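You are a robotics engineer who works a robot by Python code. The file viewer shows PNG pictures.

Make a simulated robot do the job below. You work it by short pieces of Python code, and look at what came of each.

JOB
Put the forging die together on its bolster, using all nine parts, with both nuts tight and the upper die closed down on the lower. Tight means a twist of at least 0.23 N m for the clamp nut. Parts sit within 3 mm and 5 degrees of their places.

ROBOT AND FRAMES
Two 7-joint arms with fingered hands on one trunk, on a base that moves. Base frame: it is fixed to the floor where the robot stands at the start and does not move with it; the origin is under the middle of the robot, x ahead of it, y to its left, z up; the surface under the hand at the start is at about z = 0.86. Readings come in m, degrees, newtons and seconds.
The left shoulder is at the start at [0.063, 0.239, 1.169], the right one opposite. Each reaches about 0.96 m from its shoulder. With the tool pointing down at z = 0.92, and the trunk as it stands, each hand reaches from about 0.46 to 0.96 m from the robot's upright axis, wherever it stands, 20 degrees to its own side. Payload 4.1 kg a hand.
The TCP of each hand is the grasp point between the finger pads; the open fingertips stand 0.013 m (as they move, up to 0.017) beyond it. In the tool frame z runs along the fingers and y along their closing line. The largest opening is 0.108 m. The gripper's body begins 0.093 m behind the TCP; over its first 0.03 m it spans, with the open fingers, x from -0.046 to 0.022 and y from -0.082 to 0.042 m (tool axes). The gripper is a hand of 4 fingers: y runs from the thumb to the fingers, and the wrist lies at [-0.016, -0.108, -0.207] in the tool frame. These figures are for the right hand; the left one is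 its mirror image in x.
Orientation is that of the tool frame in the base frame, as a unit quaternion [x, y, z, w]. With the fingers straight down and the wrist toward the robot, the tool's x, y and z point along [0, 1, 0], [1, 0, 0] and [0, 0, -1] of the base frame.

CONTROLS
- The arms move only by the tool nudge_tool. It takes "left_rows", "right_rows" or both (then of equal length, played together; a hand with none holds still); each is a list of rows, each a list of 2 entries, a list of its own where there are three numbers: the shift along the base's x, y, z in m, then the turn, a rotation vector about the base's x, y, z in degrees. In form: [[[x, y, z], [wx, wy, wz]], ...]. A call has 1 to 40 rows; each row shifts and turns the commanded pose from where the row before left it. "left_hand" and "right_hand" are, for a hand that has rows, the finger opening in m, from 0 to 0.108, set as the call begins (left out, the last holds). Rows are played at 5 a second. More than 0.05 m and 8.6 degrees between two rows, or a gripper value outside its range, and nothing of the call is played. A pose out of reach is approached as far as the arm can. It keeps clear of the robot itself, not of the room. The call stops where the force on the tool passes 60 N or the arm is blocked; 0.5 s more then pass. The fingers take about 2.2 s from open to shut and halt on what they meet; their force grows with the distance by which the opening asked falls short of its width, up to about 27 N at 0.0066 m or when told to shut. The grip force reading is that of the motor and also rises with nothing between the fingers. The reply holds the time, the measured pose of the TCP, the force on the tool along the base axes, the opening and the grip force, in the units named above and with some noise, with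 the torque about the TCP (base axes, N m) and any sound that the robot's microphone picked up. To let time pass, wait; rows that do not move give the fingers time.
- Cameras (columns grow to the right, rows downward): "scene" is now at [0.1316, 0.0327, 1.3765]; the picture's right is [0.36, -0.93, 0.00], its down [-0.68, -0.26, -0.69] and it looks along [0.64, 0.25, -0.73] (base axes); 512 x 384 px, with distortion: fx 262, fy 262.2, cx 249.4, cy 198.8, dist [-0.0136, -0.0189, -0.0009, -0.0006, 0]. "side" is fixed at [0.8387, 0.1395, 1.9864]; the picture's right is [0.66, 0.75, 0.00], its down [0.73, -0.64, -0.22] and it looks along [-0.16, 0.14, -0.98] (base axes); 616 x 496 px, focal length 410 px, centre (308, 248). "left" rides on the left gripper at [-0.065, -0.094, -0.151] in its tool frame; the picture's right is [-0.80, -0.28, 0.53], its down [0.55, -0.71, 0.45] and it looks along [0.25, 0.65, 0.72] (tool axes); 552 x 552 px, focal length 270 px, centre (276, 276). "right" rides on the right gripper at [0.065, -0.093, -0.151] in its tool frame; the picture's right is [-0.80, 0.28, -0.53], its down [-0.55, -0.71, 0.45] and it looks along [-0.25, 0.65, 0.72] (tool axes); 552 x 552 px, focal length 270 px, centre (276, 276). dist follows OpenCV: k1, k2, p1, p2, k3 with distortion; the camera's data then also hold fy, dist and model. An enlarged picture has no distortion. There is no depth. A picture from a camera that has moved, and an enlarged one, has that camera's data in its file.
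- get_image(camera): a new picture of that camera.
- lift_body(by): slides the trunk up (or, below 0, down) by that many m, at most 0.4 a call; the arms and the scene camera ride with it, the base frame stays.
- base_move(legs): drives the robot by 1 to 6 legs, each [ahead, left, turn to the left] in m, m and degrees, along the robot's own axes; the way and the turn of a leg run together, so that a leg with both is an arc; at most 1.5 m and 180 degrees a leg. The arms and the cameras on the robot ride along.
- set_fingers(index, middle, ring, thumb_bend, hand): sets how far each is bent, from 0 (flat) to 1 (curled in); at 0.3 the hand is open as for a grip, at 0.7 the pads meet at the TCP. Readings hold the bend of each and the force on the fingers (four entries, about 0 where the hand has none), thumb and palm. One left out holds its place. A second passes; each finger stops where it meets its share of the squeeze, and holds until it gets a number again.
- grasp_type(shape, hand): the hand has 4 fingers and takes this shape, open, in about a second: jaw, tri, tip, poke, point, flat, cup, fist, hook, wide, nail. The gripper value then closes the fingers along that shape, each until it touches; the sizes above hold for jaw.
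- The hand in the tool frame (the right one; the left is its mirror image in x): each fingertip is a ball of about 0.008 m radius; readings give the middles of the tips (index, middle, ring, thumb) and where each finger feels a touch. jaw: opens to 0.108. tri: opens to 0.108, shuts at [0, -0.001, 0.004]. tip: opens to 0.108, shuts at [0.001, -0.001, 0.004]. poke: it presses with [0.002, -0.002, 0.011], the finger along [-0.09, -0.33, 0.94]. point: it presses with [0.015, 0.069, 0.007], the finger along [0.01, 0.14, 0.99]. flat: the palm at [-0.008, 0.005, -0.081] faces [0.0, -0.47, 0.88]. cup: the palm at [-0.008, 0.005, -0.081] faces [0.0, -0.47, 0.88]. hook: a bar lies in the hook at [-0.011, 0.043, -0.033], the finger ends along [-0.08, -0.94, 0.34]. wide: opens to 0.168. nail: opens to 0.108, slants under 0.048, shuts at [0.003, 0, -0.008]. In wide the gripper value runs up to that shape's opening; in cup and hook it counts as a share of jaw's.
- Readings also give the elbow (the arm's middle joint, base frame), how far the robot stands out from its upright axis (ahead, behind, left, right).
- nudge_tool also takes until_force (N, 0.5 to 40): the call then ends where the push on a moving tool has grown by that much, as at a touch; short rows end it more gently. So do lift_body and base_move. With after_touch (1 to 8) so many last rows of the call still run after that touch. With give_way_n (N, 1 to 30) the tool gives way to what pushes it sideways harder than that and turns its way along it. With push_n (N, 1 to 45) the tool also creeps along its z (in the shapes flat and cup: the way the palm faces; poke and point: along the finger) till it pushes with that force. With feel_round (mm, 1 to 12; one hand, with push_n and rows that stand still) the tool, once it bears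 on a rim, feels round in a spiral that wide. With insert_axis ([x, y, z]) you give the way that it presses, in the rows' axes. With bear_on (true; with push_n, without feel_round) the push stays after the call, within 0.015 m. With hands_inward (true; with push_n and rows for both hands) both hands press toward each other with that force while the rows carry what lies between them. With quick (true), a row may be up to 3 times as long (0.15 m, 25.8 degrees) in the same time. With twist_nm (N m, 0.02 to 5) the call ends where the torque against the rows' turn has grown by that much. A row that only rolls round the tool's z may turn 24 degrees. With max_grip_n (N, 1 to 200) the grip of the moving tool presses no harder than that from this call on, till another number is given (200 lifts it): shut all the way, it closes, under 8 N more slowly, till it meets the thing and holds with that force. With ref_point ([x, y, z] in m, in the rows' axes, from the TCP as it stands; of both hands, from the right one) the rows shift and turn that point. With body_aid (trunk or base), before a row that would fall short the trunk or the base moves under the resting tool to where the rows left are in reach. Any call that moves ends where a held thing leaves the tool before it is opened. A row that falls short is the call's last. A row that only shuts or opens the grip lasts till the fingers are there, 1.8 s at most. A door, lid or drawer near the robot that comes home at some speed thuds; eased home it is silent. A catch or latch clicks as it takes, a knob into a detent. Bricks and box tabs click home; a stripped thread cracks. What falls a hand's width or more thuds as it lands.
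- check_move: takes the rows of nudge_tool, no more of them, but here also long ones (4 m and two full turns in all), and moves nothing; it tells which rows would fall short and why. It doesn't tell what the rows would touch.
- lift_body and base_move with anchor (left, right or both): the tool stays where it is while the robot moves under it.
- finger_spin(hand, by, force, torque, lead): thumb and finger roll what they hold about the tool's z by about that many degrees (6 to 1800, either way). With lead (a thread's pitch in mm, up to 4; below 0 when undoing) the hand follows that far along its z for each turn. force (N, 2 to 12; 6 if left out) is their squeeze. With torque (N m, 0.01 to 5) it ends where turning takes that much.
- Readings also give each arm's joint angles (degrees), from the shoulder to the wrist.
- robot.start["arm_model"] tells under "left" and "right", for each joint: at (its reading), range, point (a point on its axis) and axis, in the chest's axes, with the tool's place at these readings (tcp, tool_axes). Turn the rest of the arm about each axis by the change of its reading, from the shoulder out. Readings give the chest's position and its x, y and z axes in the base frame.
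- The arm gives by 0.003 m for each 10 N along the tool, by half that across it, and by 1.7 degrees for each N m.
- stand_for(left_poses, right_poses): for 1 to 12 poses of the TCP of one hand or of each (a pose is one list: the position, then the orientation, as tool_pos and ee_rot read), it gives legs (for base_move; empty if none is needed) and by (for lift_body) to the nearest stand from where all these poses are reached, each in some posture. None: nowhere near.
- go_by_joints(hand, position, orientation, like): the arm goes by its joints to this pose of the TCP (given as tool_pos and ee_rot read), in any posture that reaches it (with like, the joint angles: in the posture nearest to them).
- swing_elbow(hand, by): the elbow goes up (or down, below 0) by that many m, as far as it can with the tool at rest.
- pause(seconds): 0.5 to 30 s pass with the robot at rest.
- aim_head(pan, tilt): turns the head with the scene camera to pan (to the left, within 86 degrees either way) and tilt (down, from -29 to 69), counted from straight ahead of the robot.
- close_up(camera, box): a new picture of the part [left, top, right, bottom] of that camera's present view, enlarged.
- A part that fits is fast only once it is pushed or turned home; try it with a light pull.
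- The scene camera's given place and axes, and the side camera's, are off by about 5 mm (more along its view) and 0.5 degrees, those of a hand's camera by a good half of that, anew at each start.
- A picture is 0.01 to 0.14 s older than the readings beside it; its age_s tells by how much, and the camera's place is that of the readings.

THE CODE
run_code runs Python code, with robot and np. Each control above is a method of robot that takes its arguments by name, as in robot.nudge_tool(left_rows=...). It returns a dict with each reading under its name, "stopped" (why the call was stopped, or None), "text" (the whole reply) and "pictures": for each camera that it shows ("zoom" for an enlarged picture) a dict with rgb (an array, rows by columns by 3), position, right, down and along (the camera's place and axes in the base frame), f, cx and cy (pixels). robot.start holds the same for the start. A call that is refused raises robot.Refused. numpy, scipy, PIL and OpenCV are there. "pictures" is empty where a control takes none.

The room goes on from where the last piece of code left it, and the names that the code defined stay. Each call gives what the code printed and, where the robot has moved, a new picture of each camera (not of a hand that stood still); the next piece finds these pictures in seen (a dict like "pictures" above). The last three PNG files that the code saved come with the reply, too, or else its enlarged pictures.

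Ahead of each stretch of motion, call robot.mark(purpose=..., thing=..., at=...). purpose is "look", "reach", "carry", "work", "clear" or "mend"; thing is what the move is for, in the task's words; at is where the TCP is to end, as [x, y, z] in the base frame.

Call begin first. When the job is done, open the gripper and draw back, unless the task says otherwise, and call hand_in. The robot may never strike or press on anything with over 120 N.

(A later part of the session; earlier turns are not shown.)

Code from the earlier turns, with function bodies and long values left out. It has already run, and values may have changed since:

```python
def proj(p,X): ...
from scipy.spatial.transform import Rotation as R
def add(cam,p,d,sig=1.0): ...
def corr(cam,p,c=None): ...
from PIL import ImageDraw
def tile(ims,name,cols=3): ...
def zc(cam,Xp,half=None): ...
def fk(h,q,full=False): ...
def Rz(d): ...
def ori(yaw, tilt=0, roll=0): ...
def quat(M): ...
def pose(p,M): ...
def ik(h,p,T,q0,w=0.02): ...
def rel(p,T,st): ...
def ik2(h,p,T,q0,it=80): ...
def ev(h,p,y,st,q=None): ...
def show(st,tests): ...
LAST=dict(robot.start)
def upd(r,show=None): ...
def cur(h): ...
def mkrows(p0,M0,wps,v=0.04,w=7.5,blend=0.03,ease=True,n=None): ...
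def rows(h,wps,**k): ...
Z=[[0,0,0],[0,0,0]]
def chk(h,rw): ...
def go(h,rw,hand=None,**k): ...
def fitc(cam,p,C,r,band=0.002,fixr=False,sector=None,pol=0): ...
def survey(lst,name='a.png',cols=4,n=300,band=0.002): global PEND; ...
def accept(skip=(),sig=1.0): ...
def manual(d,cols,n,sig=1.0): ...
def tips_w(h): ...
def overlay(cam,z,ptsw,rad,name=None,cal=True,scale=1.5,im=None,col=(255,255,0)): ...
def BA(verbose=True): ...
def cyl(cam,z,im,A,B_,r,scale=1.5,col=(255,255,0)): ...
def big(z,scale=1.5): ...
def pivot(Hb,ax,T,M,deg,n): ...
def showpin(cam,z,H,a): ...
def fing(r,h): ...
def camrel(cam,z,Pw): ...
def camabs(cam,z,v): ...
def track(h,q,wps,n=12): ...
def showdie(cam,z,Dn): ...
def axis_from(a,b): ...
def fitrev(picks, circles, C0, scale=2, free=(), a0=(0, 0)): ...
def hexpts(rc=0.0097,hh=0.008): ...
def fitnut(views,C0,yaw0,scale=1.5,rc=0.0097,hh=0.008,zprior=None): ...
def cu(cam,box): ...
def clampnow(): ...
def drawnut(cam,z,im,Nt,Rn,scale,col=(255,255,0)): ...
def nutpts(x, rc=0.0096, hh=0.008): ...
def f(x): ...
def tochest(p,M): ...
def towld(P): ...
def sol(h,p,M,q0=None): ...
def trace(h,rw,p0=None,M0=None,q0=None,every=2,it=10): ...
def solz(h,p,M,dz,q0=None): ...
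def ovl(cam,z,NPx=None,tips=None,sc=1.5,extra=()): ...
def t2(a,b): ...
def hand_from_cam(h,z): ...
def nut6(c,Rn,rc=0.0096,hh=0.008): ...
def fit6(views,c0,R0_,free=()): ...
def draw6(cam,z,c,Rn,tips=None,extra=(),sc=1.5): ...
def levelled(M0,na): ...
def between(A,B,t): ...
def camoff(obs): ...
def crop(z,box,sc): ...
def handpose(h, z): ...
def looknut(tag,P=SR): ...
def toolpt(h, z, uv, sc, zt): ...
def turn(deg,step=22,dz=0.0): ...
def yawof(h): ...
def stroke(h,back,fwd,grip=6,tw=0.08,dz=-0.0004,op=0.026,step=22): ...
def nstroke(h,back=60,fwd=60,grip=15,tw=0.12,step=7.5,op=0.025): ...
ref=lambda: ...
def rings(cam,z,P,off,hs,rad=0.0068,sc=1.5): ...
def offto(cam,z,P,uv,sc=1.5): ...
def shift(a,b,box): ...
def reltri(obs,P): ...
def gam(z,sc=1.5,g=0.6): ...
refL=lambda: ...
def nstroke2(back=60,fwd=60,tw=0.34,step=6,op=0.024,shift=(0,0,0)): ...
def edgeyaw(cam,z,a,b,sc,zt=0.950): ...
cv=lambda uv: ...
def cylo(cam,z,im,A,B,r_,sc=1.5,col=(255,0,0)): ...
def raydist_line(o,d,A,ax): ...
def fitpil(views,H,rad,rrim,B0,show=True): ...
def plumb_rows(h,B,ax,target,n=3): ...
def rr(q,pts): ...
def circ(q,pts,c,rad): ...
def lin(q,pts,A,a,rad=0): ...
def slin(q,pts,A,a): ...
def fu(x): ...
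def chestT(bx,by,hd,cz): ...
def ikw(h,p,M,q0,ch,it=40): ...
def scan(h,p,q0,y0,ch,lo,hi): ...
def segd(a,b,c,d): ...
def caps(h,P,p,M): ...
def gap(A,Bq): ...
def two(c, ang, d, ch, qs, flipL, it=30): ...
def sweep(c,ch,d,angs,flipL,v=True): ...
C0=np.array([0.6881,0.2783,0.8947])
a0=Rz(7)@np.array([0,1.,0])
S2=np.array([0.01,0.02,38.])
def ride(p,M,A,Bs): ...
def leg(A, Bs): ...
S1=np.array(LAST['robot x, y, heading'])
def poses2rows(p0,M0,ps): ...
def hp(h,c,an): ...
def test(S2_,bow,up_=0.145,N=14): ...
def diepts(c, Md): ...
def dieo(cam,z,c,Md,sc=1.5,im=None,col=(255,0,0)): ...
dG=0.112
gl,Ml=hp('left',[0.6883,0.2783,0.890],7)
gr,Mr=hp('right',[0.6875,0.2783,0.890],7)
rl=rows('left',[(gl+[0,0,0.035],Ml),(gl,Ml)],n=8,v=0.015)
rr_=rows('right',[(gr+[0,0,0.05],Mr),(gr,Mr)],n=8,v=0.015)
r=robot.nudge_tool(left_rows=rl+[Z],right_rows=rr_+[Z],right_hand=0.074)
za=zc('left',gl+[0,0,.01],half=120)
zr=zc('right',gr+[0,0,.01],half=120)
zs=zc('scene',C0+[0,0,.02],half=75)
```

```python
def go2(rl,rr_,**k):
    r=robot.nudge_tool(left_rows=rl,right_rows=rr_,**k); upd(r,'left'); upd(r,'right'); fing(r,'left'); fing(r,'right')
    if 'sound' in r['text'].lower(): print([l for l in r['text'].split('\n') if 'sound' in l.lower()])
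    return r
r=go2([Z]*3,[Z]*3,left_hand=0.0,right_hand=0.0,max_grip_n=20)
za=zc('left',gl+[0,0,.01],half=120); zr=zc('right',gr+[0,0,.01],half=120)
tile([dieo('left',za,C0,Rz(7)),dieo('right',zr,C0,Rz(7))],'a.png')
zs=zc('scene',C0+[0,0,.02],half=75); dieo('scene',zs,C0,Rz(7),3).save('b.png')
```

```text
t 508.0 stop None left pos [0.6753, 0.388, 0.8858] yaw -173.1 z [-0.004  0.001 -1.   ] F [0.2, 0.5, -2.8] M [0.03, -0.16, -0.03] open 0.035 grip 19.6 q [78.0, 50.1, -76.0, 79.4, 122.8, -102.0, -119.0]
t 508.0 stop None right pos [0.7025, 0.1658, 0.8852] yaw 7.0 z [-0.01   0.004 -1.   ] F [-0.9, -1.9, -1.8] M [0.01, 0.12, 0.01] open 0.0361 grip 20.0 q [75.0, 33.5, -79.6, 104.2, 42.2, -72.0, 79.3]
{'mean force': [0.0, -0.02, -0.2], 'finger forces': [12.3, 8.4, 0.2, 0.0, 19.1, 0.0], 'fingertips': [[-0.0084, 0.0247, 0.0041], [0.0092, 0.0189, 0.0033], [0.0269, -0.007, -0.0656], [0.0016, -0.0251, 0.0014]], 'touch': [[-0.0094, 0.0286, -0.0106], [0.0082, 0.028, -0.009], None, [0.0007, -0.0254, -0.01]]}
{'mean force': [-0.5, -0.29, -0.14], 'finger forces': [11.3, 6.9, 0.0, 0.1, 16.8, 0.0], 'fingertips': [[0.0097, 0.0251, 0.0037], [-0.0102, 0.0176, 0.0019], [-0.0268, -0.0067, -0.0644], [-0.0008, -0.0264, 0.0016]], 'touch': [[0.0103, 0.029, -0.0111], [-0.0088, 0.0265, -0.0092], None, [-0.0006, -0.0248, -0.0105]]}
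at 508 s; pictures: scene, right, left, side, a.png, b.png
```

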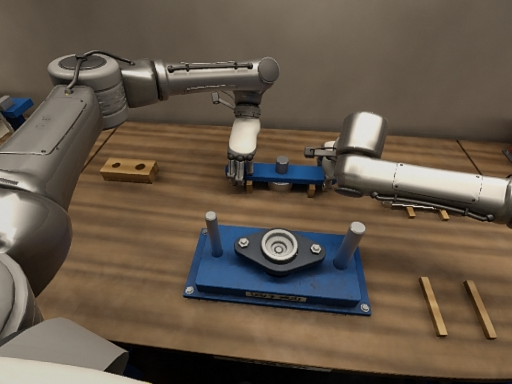

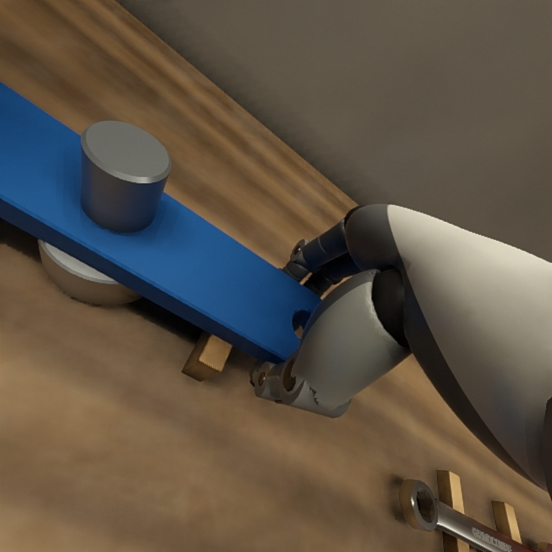

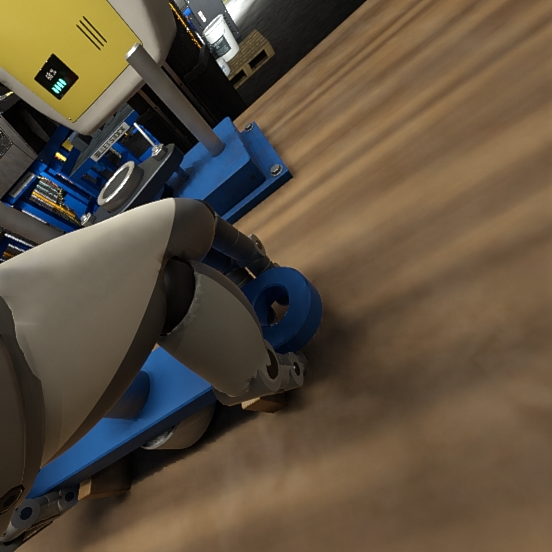

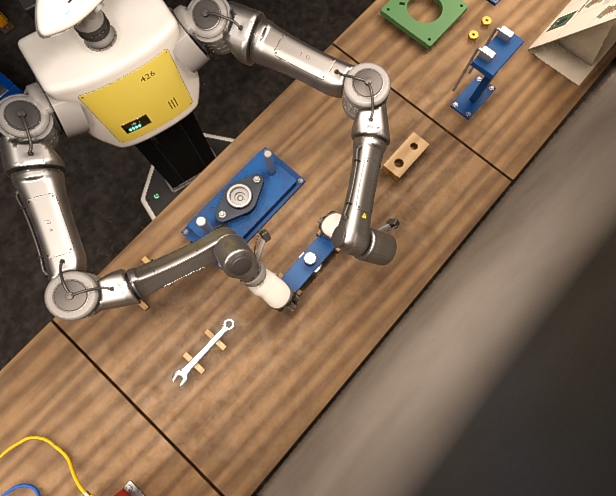

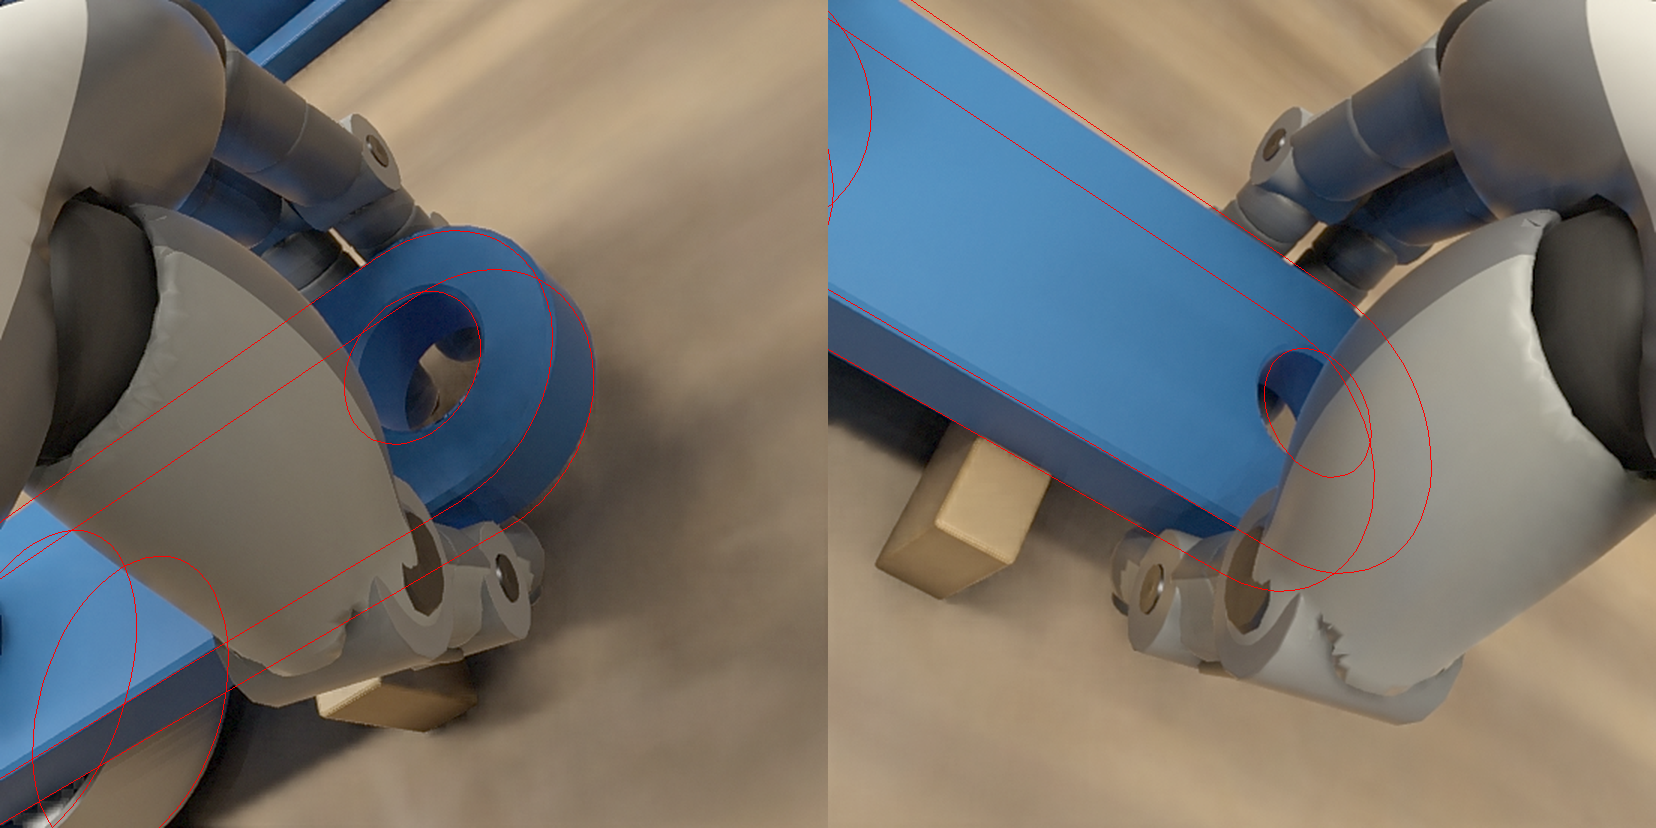

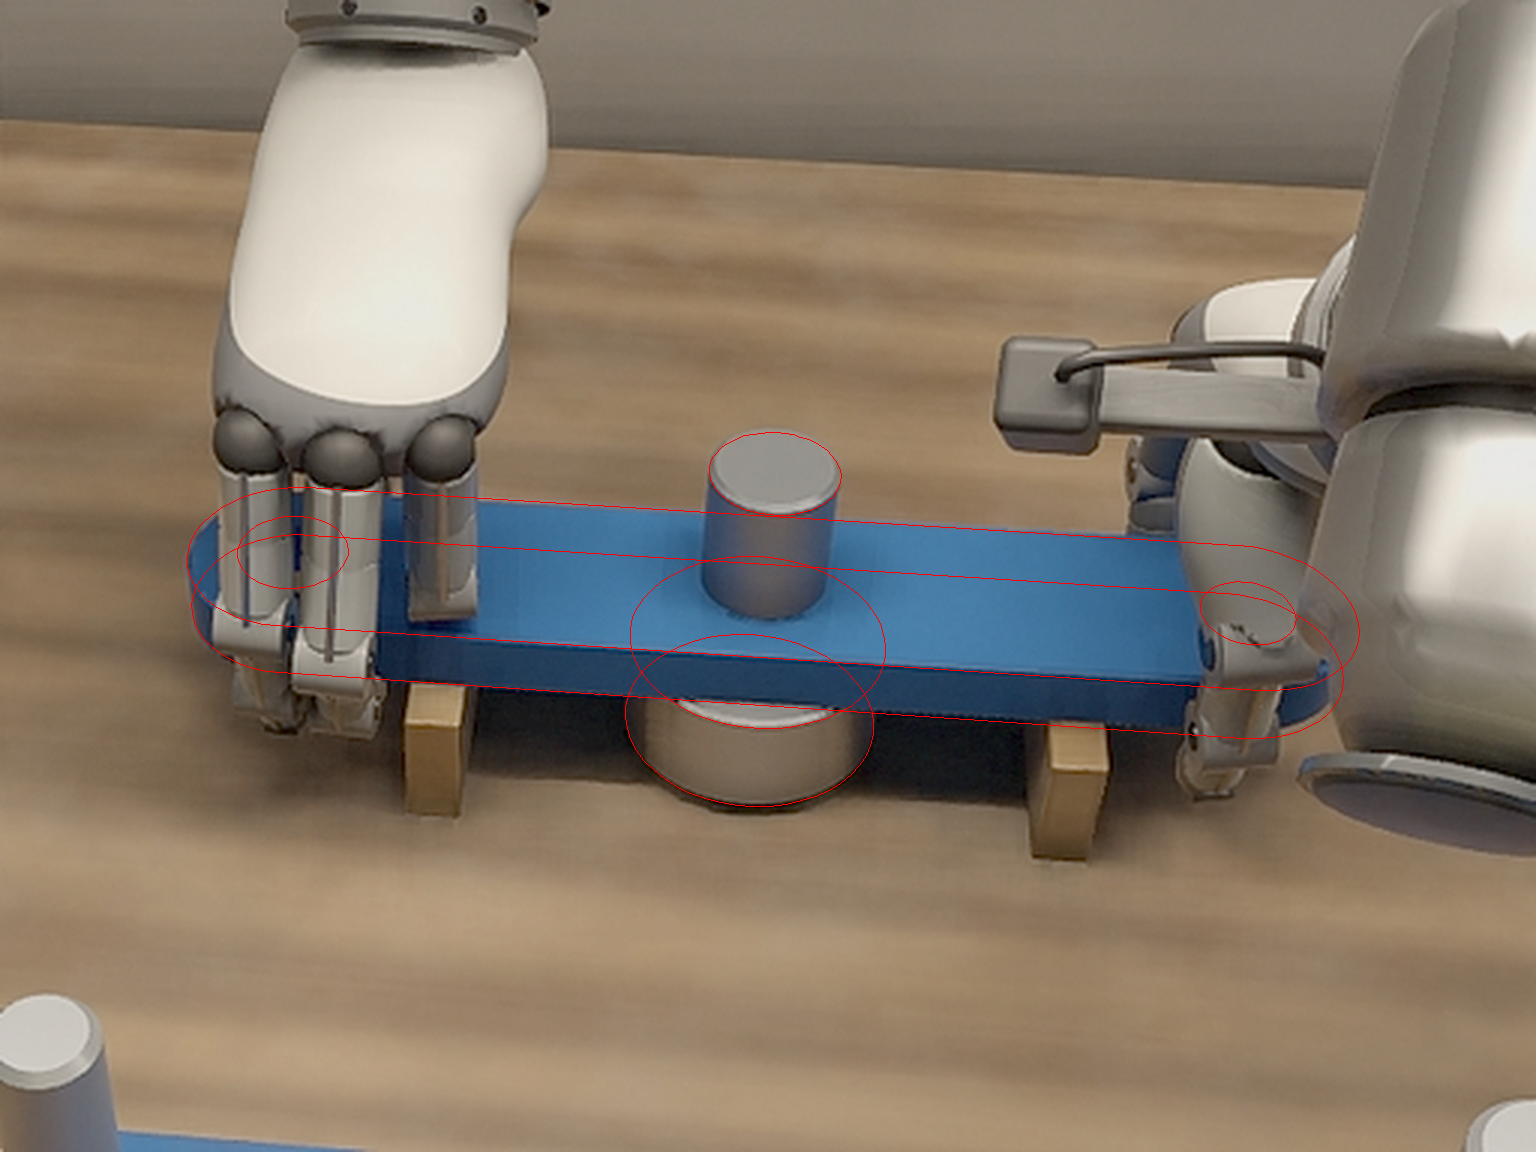

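```python
robot.mark(purpose='carry',thing='upper die',at=[0.4261,0.3592,0.982])
rw=[[[0,0,d],[0,0,0]] for d in (0.002,0.004,0.005,0.005,0.004)]+[Z]*3
r=go2(rw,rw)
C1=C0+[0,0,0.014]
za=zc('left',gl+[0,0,.025],half=120); zr=zc('right',gr+[0,0,.025],half=120)
tile([dieo('left',za,C1,Rz(7)),dieo('right',zr,C1,Rz(7))],'a.png')
zs=zc('scene',C0+[0,0,.02],half=75); dieo('scene',zs,C1,Rz(7),3).save('b.png')
```

```text
t 510.9 stop None left pos [0.6746, 0.3892, 0.91] yaw -172.8 z [ 0. -0. -1.] F [-0.4, 0.8, -14.8] M [0.05, -0.1, 0.09] open 0.0333 grip 20.0 q [79.3, 51.4, -74.7, 80.9, 124.1, -103.3, -117.0]
t 510.9 stop None right pos [0.7013, 0.1655, 0.9089] yaw 6.6 z [-0.009  0.002 -1.   ] F [0.9, -2.0, -15.4] M [-0.03, 0.1, -0.06] open 0.0341 grip 20.6 q [76.6, 34.3, -78.0, 105.8, 44.3, -73.9, 79.0]
{'mean force': [0.2, 0.54, -14.4], 'finger forces': [14.7, 7.6, 0.0, 0.0, 20.0, 0.0], 'fingertips': [[-0.0105, 0.0234, 0.004], [0.0092, 0.0189, 0.0033], [0.0278, -0.0038, -0.0706], [0.0016, -0.0251, 0.0014]], 'touch': [[-0.0103, 0.0291, -0.0104], [0.0094, 0.028, -0.0099], None, [0.0026, -0.0255, -0.0099]]}
{'mean force': [-0.14, -0.61, -14.36], 'finger forces': [14.2, 6.5, 0.0, 0.1, 19.0, 0.0], 'fingertips': [[0.0097, 0.0251, 0.0037], [-0.0094, 0.0179, 0.003], [-0.0269, -0.0057, -0.0712], [-0.0008, -0.0264, 0.0016]], 'touch': [[0.0115, 0.029, -0.0101], [-0.0076, 0.0296, -0.01], None, [-0.0009, -0.0254, -0.0083]]}
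at 511 s; pictures: scene, right, left, side, a.png, b.png
```

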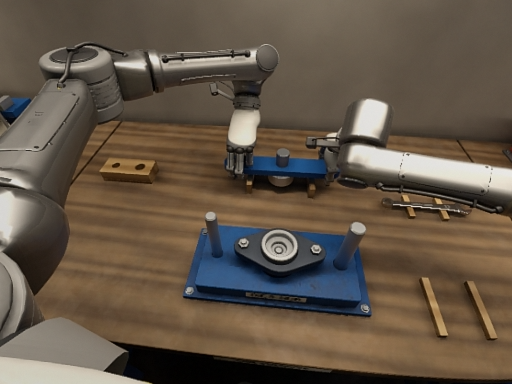

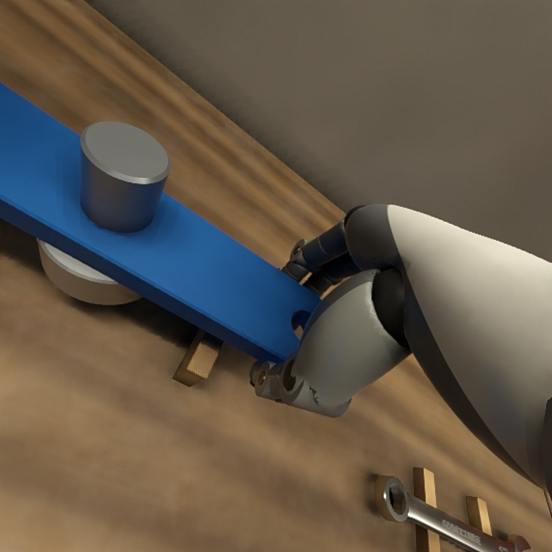

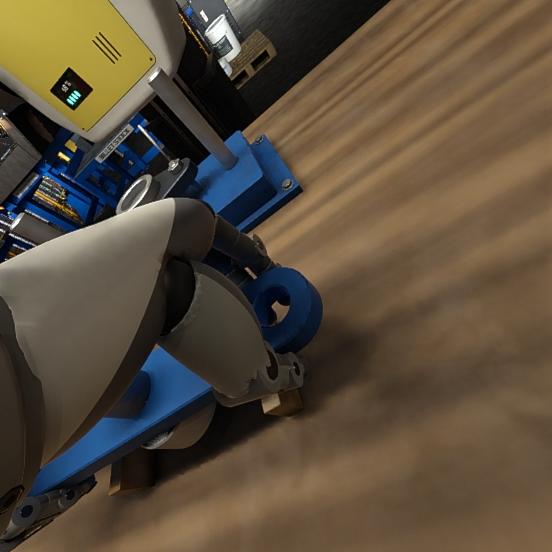

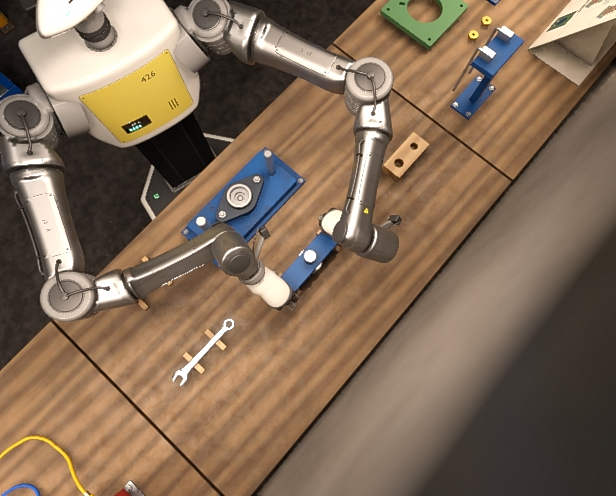

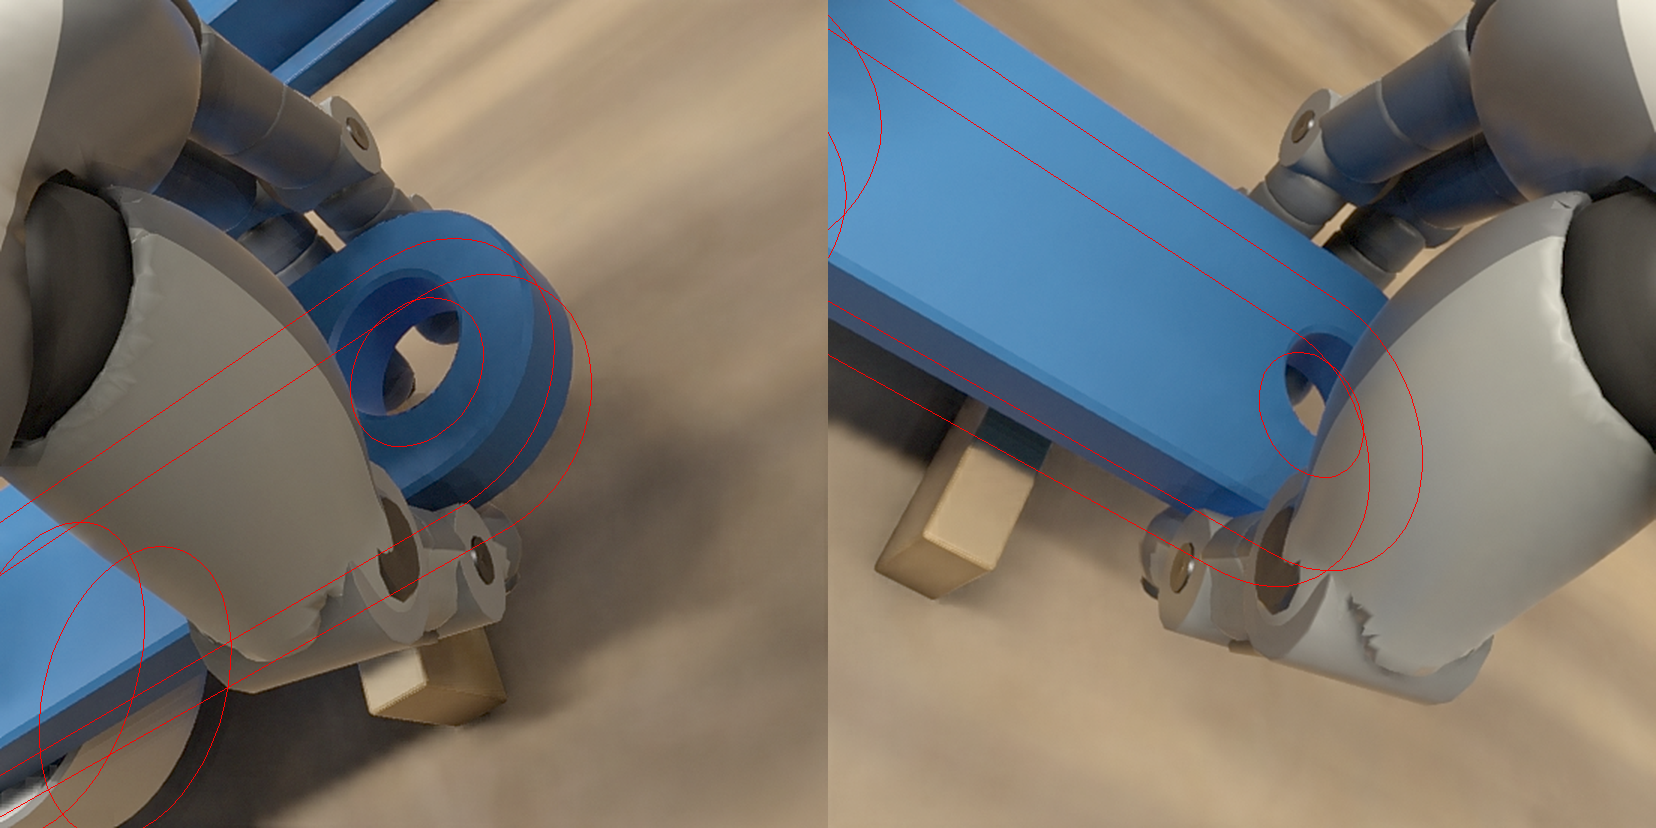

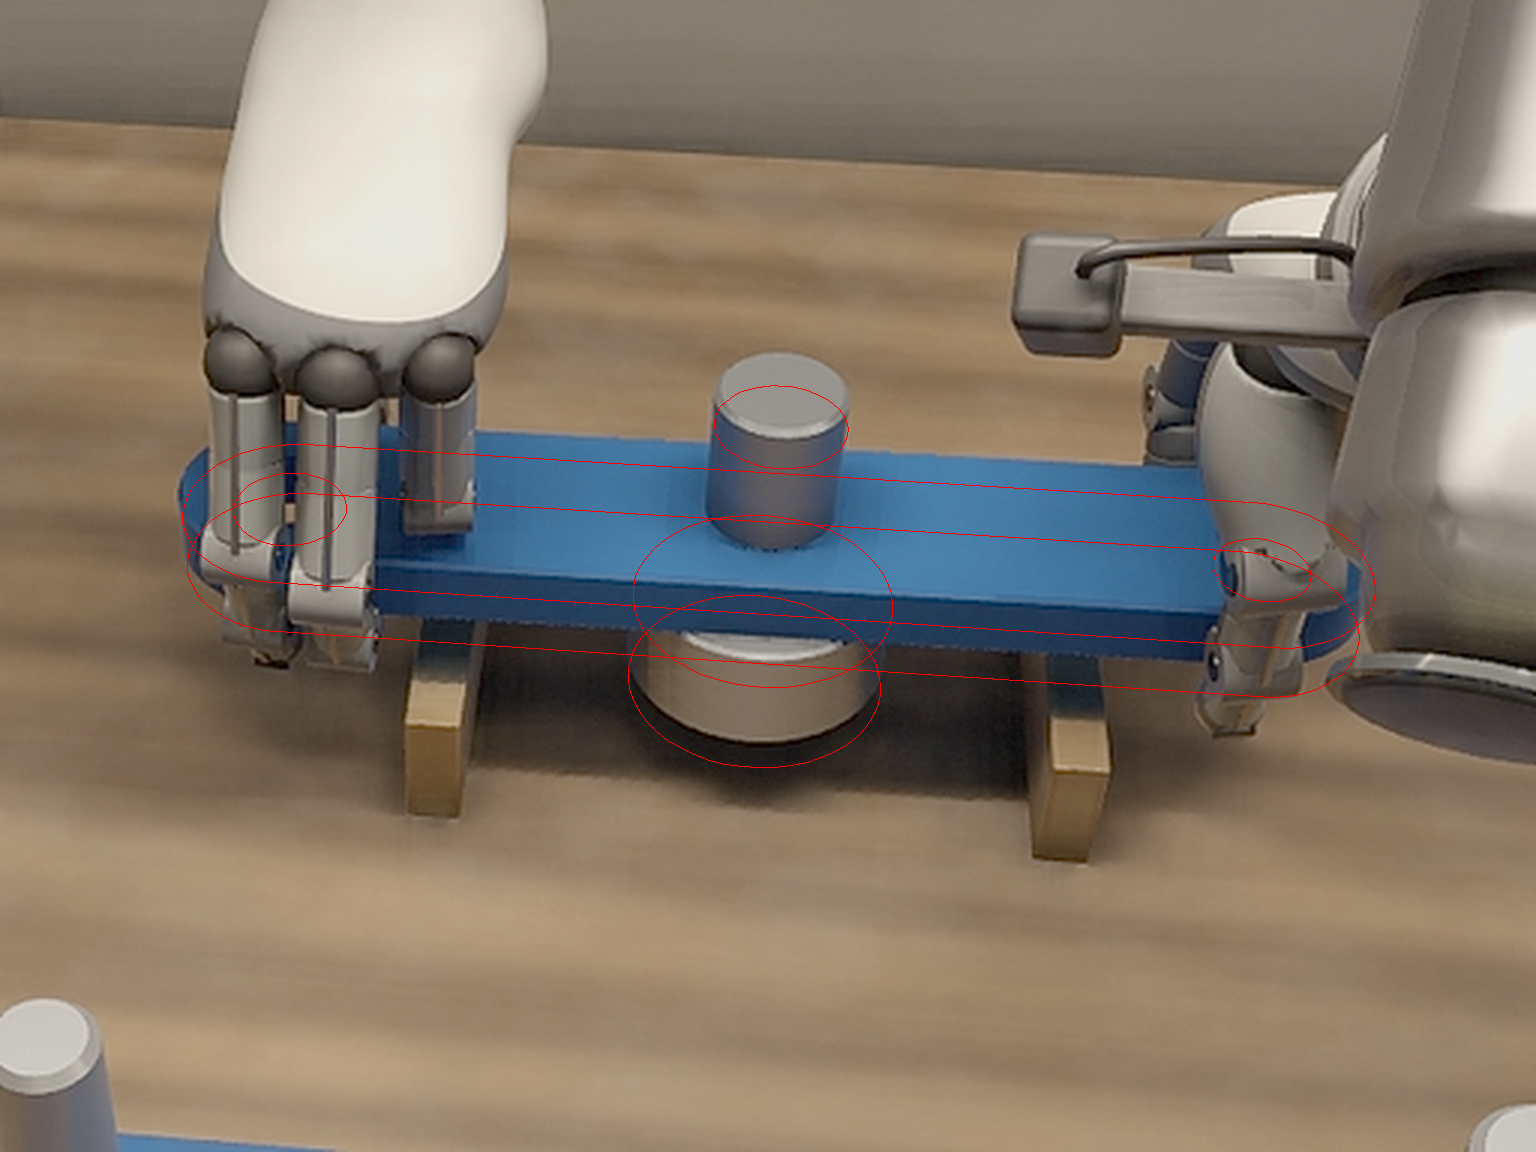

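```python
print(LAST['right_bend'],LAST['left_bend'])
b=LAST['right_bend']
r=robot.set_fingers(middle=round(b[1]-0.035,3),hand='right'); upd(r,'right'); upd(r,'left'); fing(r,'right'); fing(r,'left'); print(r['right_bend'],r['right_shape'])
C1=C0+[0,0,0.0235]
za=zc('left',gl+[0,0,.025],half=120); zr=zc('right',gr+[0,0,.025],half=120)
tile([dieo('left',za,C1,Rz(7)),dieo('right',zr,C1,Rz(7))],'a.png')
zs=zc('scene',C0+[0,0,.02],half=75); dieo('scene',zs,C1,Rz(7),3).save('b.png')
```

```text
[0.58, 0.63, 1.0, 0.55] [0.58, 0.63, 1.0, 0.55]
t 512.2 stop None right pos [0.7018, 0.1655, 0.9092] yaw 7.1 z [-0.007  0.004 -1.   ] F [0.2, -3.6, -14.9] M [-0.08, 0.09, -0.1] open 0.0382 grip 15.3 q [76.6, 34.4, -78.0, 105.8, 44.2, -73.7, 78.7]
t 512.2 stop None left pos [0.6749, 0.3885, 0.9092] yaw -172.6 z [-0.004  0.001 -1.   ] F [-1.1, 2.4, -15.2] M [-0.03, -0.05, 0.21] open 0.0326 grip 20.0 q [79.3, 51.4, -74.7, 80.7, 124.3, -103.3, -117.0]
{'mean force': [-0.07, -2.53, -14.63], 'finger forces': [14.0, 1.1, 0.1, 0.0, 15.2, 0.0], 'fingertips': [[0.0097, 0.0277, 0.004], [-0.0089, 0.0252, 0.0033], [-0.0269, -0.0057, -0.0712], [-0.0014, -0.0237, 0.0027]], 'touch': [[0.0108, 0.0313, -0.009], [-0.0091, 0.0294, -0.0084], None, [-0.0015, -0.0217, -0.0093]]}
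{'mean force': [0.17, 2.28, -14.11], 'finger forces': [14.6, 6.7, 0.0, 0.1, 21.1, 0.0], 'fingertips': [[-0.0105, 0.0234, 0.004], [0.009, 0.0177, 0.004], [0.0278, -0.0038, -0.0706], [0.0022, -0.0262, 0.0019]], 'touch': [[-0.0099, 0.0291, -0.0092], [0.0084, 0.0297, -0.0104], None, [0.0018, -0.0251, -0.0095]]}
[0.54, 0.57, 1.0, 0.57] fingers
at 512 s; pictures: scene, right, side, a.png, b.png
```

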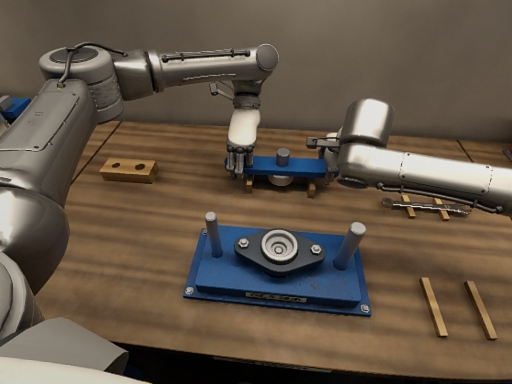

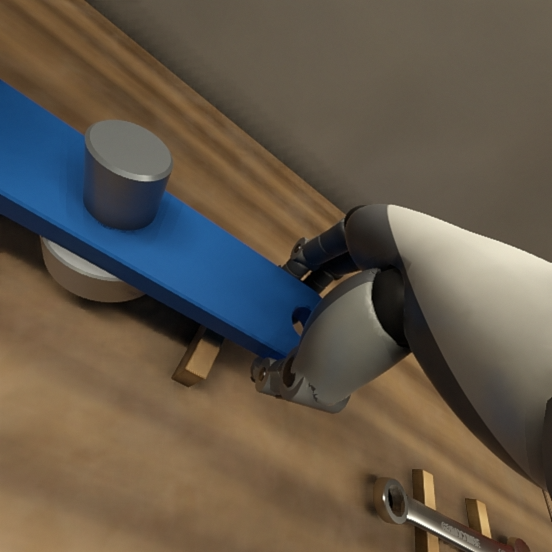

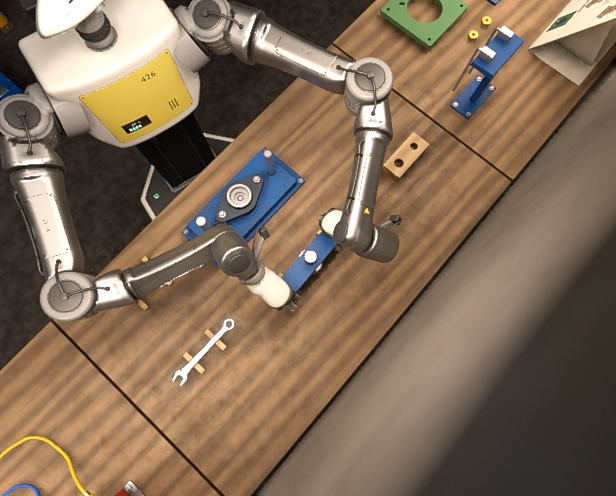

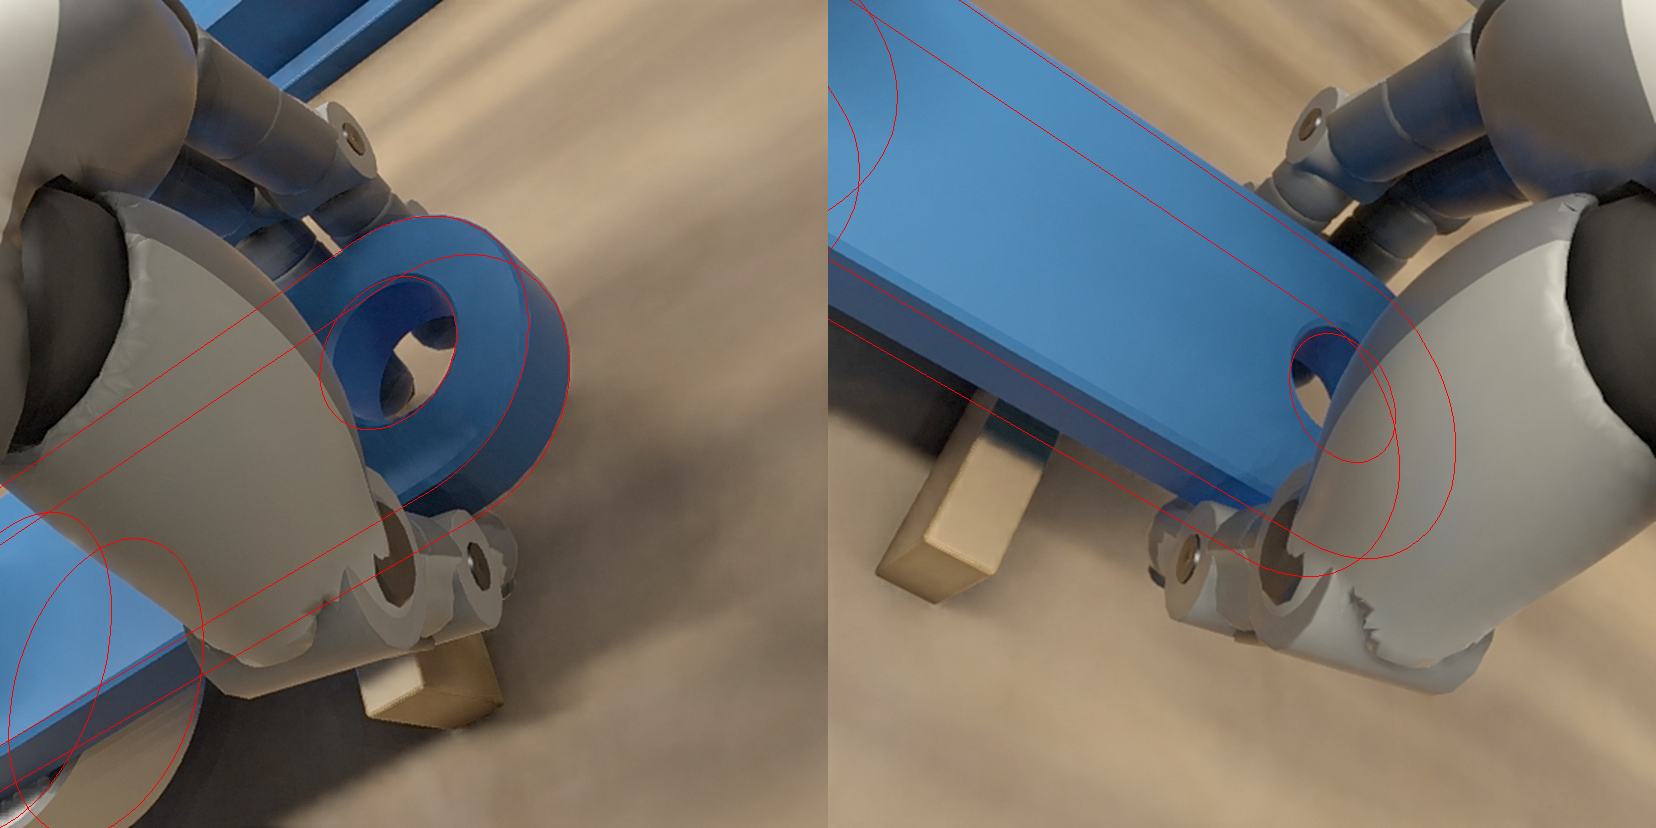

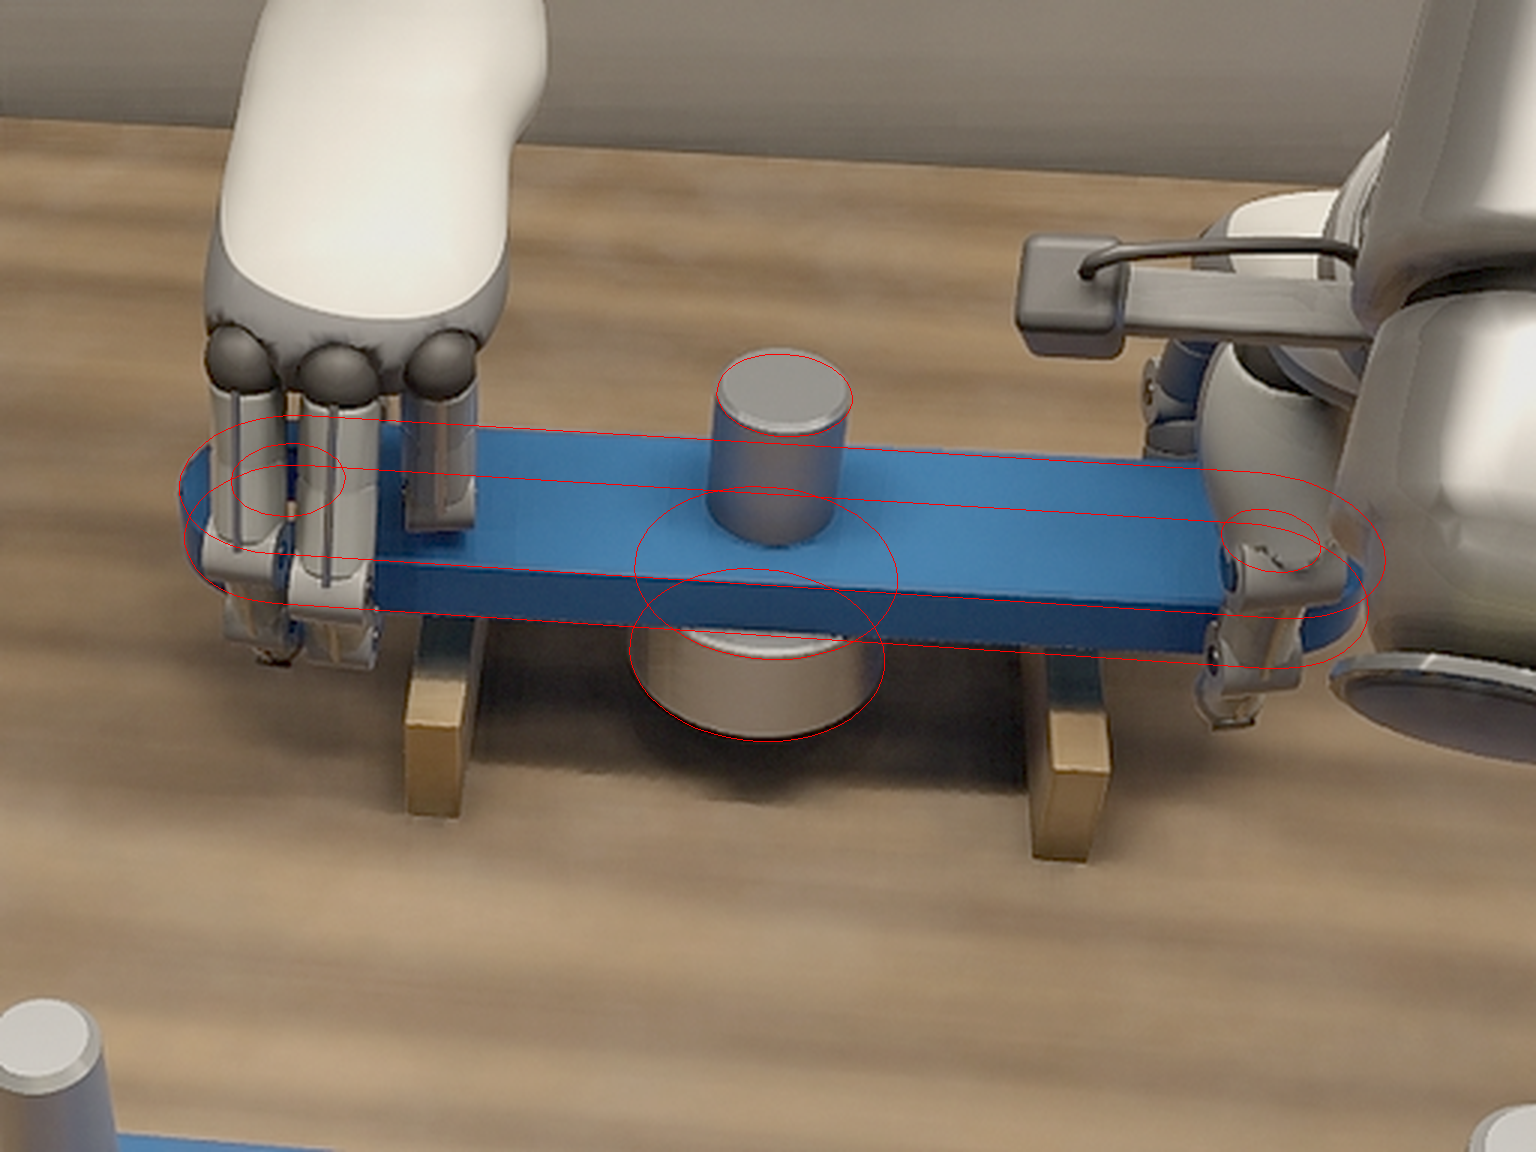

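```python
robot.mark(purpose='carry',thing='upper die',at=[0.4261,0.3592,0.978])
r=robot.lift_body(by=0.145); upd(r,'left'); upd(r,'right'); fing(r,'left'); fing(r,'right'); print(r['chest position'])
```

```text
t 514.4 stop None left pos [0.6759, 0.3891, 1.0527] yaw -172.6 z [-0.004  0.001 -1.   ] F [0.5, 1.9, -13.1] M [-0.04, -0.07, 0.21] open 0.0326 grip 19.7 q [79.5, 51.5, -75.1, 80.9, 124.5, -103.1, -117.1]
t 514.4 stop None right pos [0.7024, 0.1658, 1.0525] yaw 7.0 z [-0.007  0.004 -1.   ] F [0.0, -2.2, -15.0] M [-0.05, 0.1, -0.12] open 0.0382 grip 15.1 q [76.8, 34.5, -78.5, 106.0, 44.1, -73.4, 79.1]
{'finger forces': [14.0, 6.7, 0.0, 0.0, 20.5, 0.0], 'fingertips': [[-0.0105, 0.0234, 0.004], [0.009, 0.0177, 0.004], [0.0278, -0.0038, -0.0706], [0.0022, -0.0262, 0.0019]], 'touch': [[-0.009, 0.0285, -0.0098], [0.0079, 0.0276, -0.0103], None, [0.0016, -0.0251, -0.0103]]}
{'finger forces': [14.2, 1.3, 0.0, 0.0, 15.2, 0.0], 'fingertips': [[0.0098, 0.0289, 0.0044], [-0.0089, 0.0252, 0.0033], [-0.0269, -0.0057, -0.0712], [-0.0014, -0.0237, 0.0027]], 'touch': [[0.0105, 0.0308, -0.0096], [-0.0095, 0.03, -0.0081], None, [-0.0009, -0.0222, -0.0096]]}
[0.045, 0.226, 1.3035]
at 514 s; pictures: scene, right, left, side
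```

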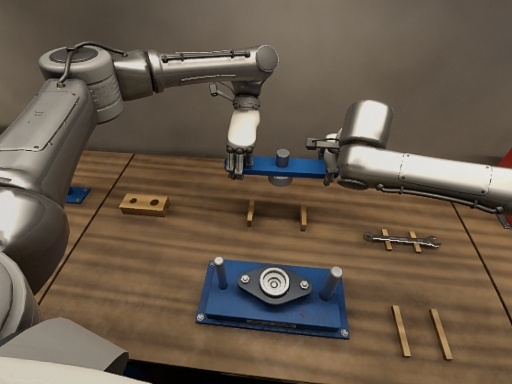

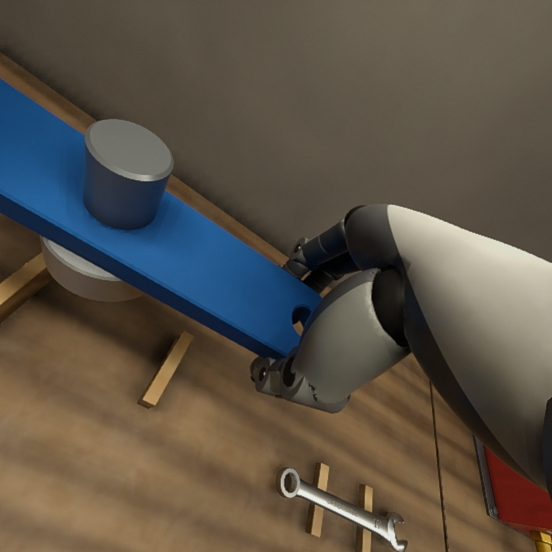

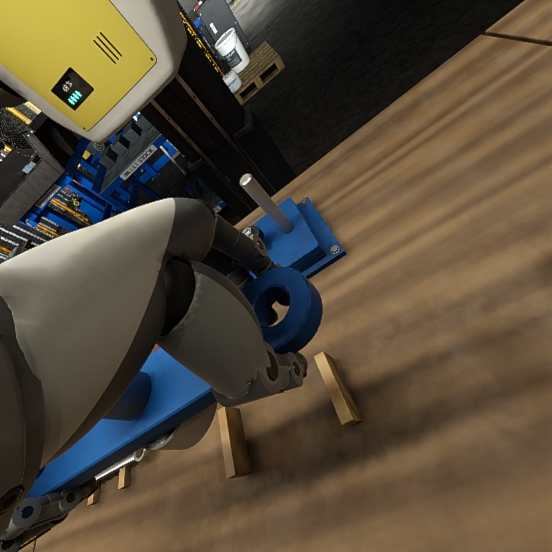

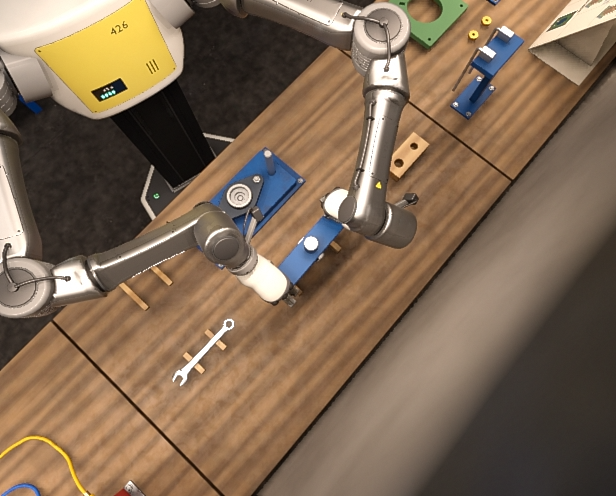

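```python
lg=leg(np.array(LAST['robot x, y, heading']),S2); print(lg)
r=robot.base_move(legs=[lg]); upd(r,'left'); upd(r,'right'); fing(r,'left'); fing(r,'right'); print(r['robot x, y, heading'],r['chest position'],r['stands out'])
```

```text
[-0.07871338662591415, -0.19928931205320563, 46.0]
t 517.5 stop None left pos [0.3359, 0.5959, 1.0531] yaw -126.3 z [-0.001 -0.004 -1.   ] F [-1.5, 0.9, -13.8] M [0.0, -0.07, 0.19] open 0.0326 grip 20.1 q [79.5, 51.6, -75.0, 81.0, 124.6, -103.2, -117.1]
t 517.5 stop None right pos [0.5162, 0.461, 1.0544] yaw 53.3 z [-0.004 -0.001 -1.   ] F [1.7, -0.3, -14.3] M [-0.06, -0.01, -0.15] open 0.0378 grip 14.8 q [76.8, 34.6, -78.5, 106.0, 44.1, -73.4, 79.1]
{'finger forces': [14.2, 5.8, 0.0, 0.1, 19.8, 0.0], 'fingertips': [[-0.0105, 0.0234, 0.004], [0.009, 0.0177, 0.004], [0.0278, -0.0038, -0.0706], [0.0022, -0.0262, 0.0019]], 'touch': [[-0.0099, 0.0277, -0.0102], [0.0086, 0.0281, -0.0093], None, [0.0017, -0.0261, -0.0098]]}
{'finger forces': [13.7, 1.3, 0.0, 0.0, 14.9, 0.0], 'fingertips': [[0.0101, 0.0278, 0.0034], [-0.0089, 0.0252, 0.0033], [-0.0269, -0.0057, -0.0712], [-0.0014, -0.0237, 0.0027]], 'touch': [[0.0114, 0.0327, -0.009], [-0.009, 0.031, -0.0079], None, [-0.0007, -0.0219, -0.0093]]}
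[0.0094, 0.0167, 38.0] [0.0186, 0.0257, 1.3038] [0.784, 0.289, 0.509, 0.399]
at 518 s; pictures: scene, right, left, side
```

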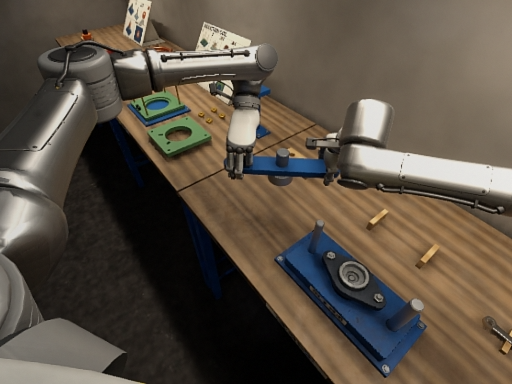

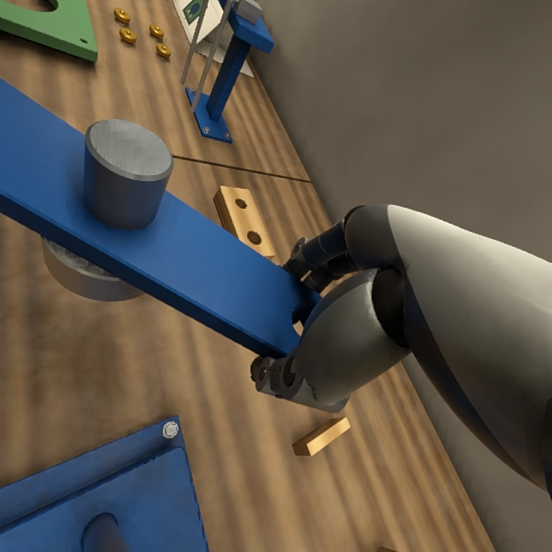

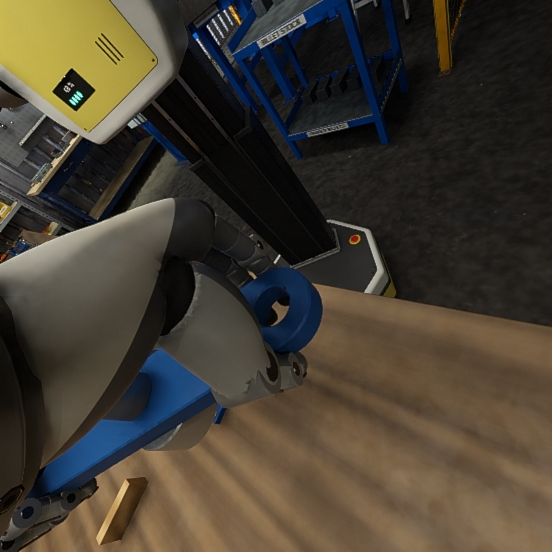

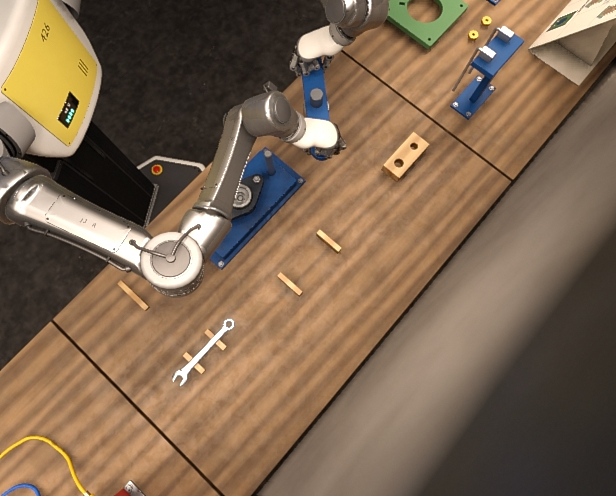

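```python
pl,Ml=cur('left'); pr_,Mr=cur('right')
hl=pl+Ml@[-0.0085,0.0018,-0.0098]; hr=pr_+Mr@[-0.0065,0.0048,-0.0092]
av=(hl-hr); print(np.linalg.norm(av)); av/=np.linalg.norm(av); nv=np.cross(av,[0,0,1.]); nv/=np.linalg.norm(nv); Md=np.stack([nv,av,np.cross(nv,av)],1); Cd=(hl+hr)/2
print(Cd,np.degrees(np.arctan2(nv[1],nv[0])))
za=zc('left',hl-0.04*av,half=150); zr=zc('right',Cd-0.04*av,half=160); zb=zc('side',Cd,half=64); zs=zc('scene',Cd,half=75)
tile([dieo('left',za,Cd,Md,1.7),dieo('right',zr,Cd,Md,1.7)],'a.png')
dieo('side',zb,Cd,Md,2).save('b.png'); dieo('scene',zs,Cd,Md,3).save('c.png')
```

```text
0.24029132224388777
[0.4262 0.5302 1.0632] 54.78983178916683
at 518 s; pictures: a.png, b.png, c.png
```

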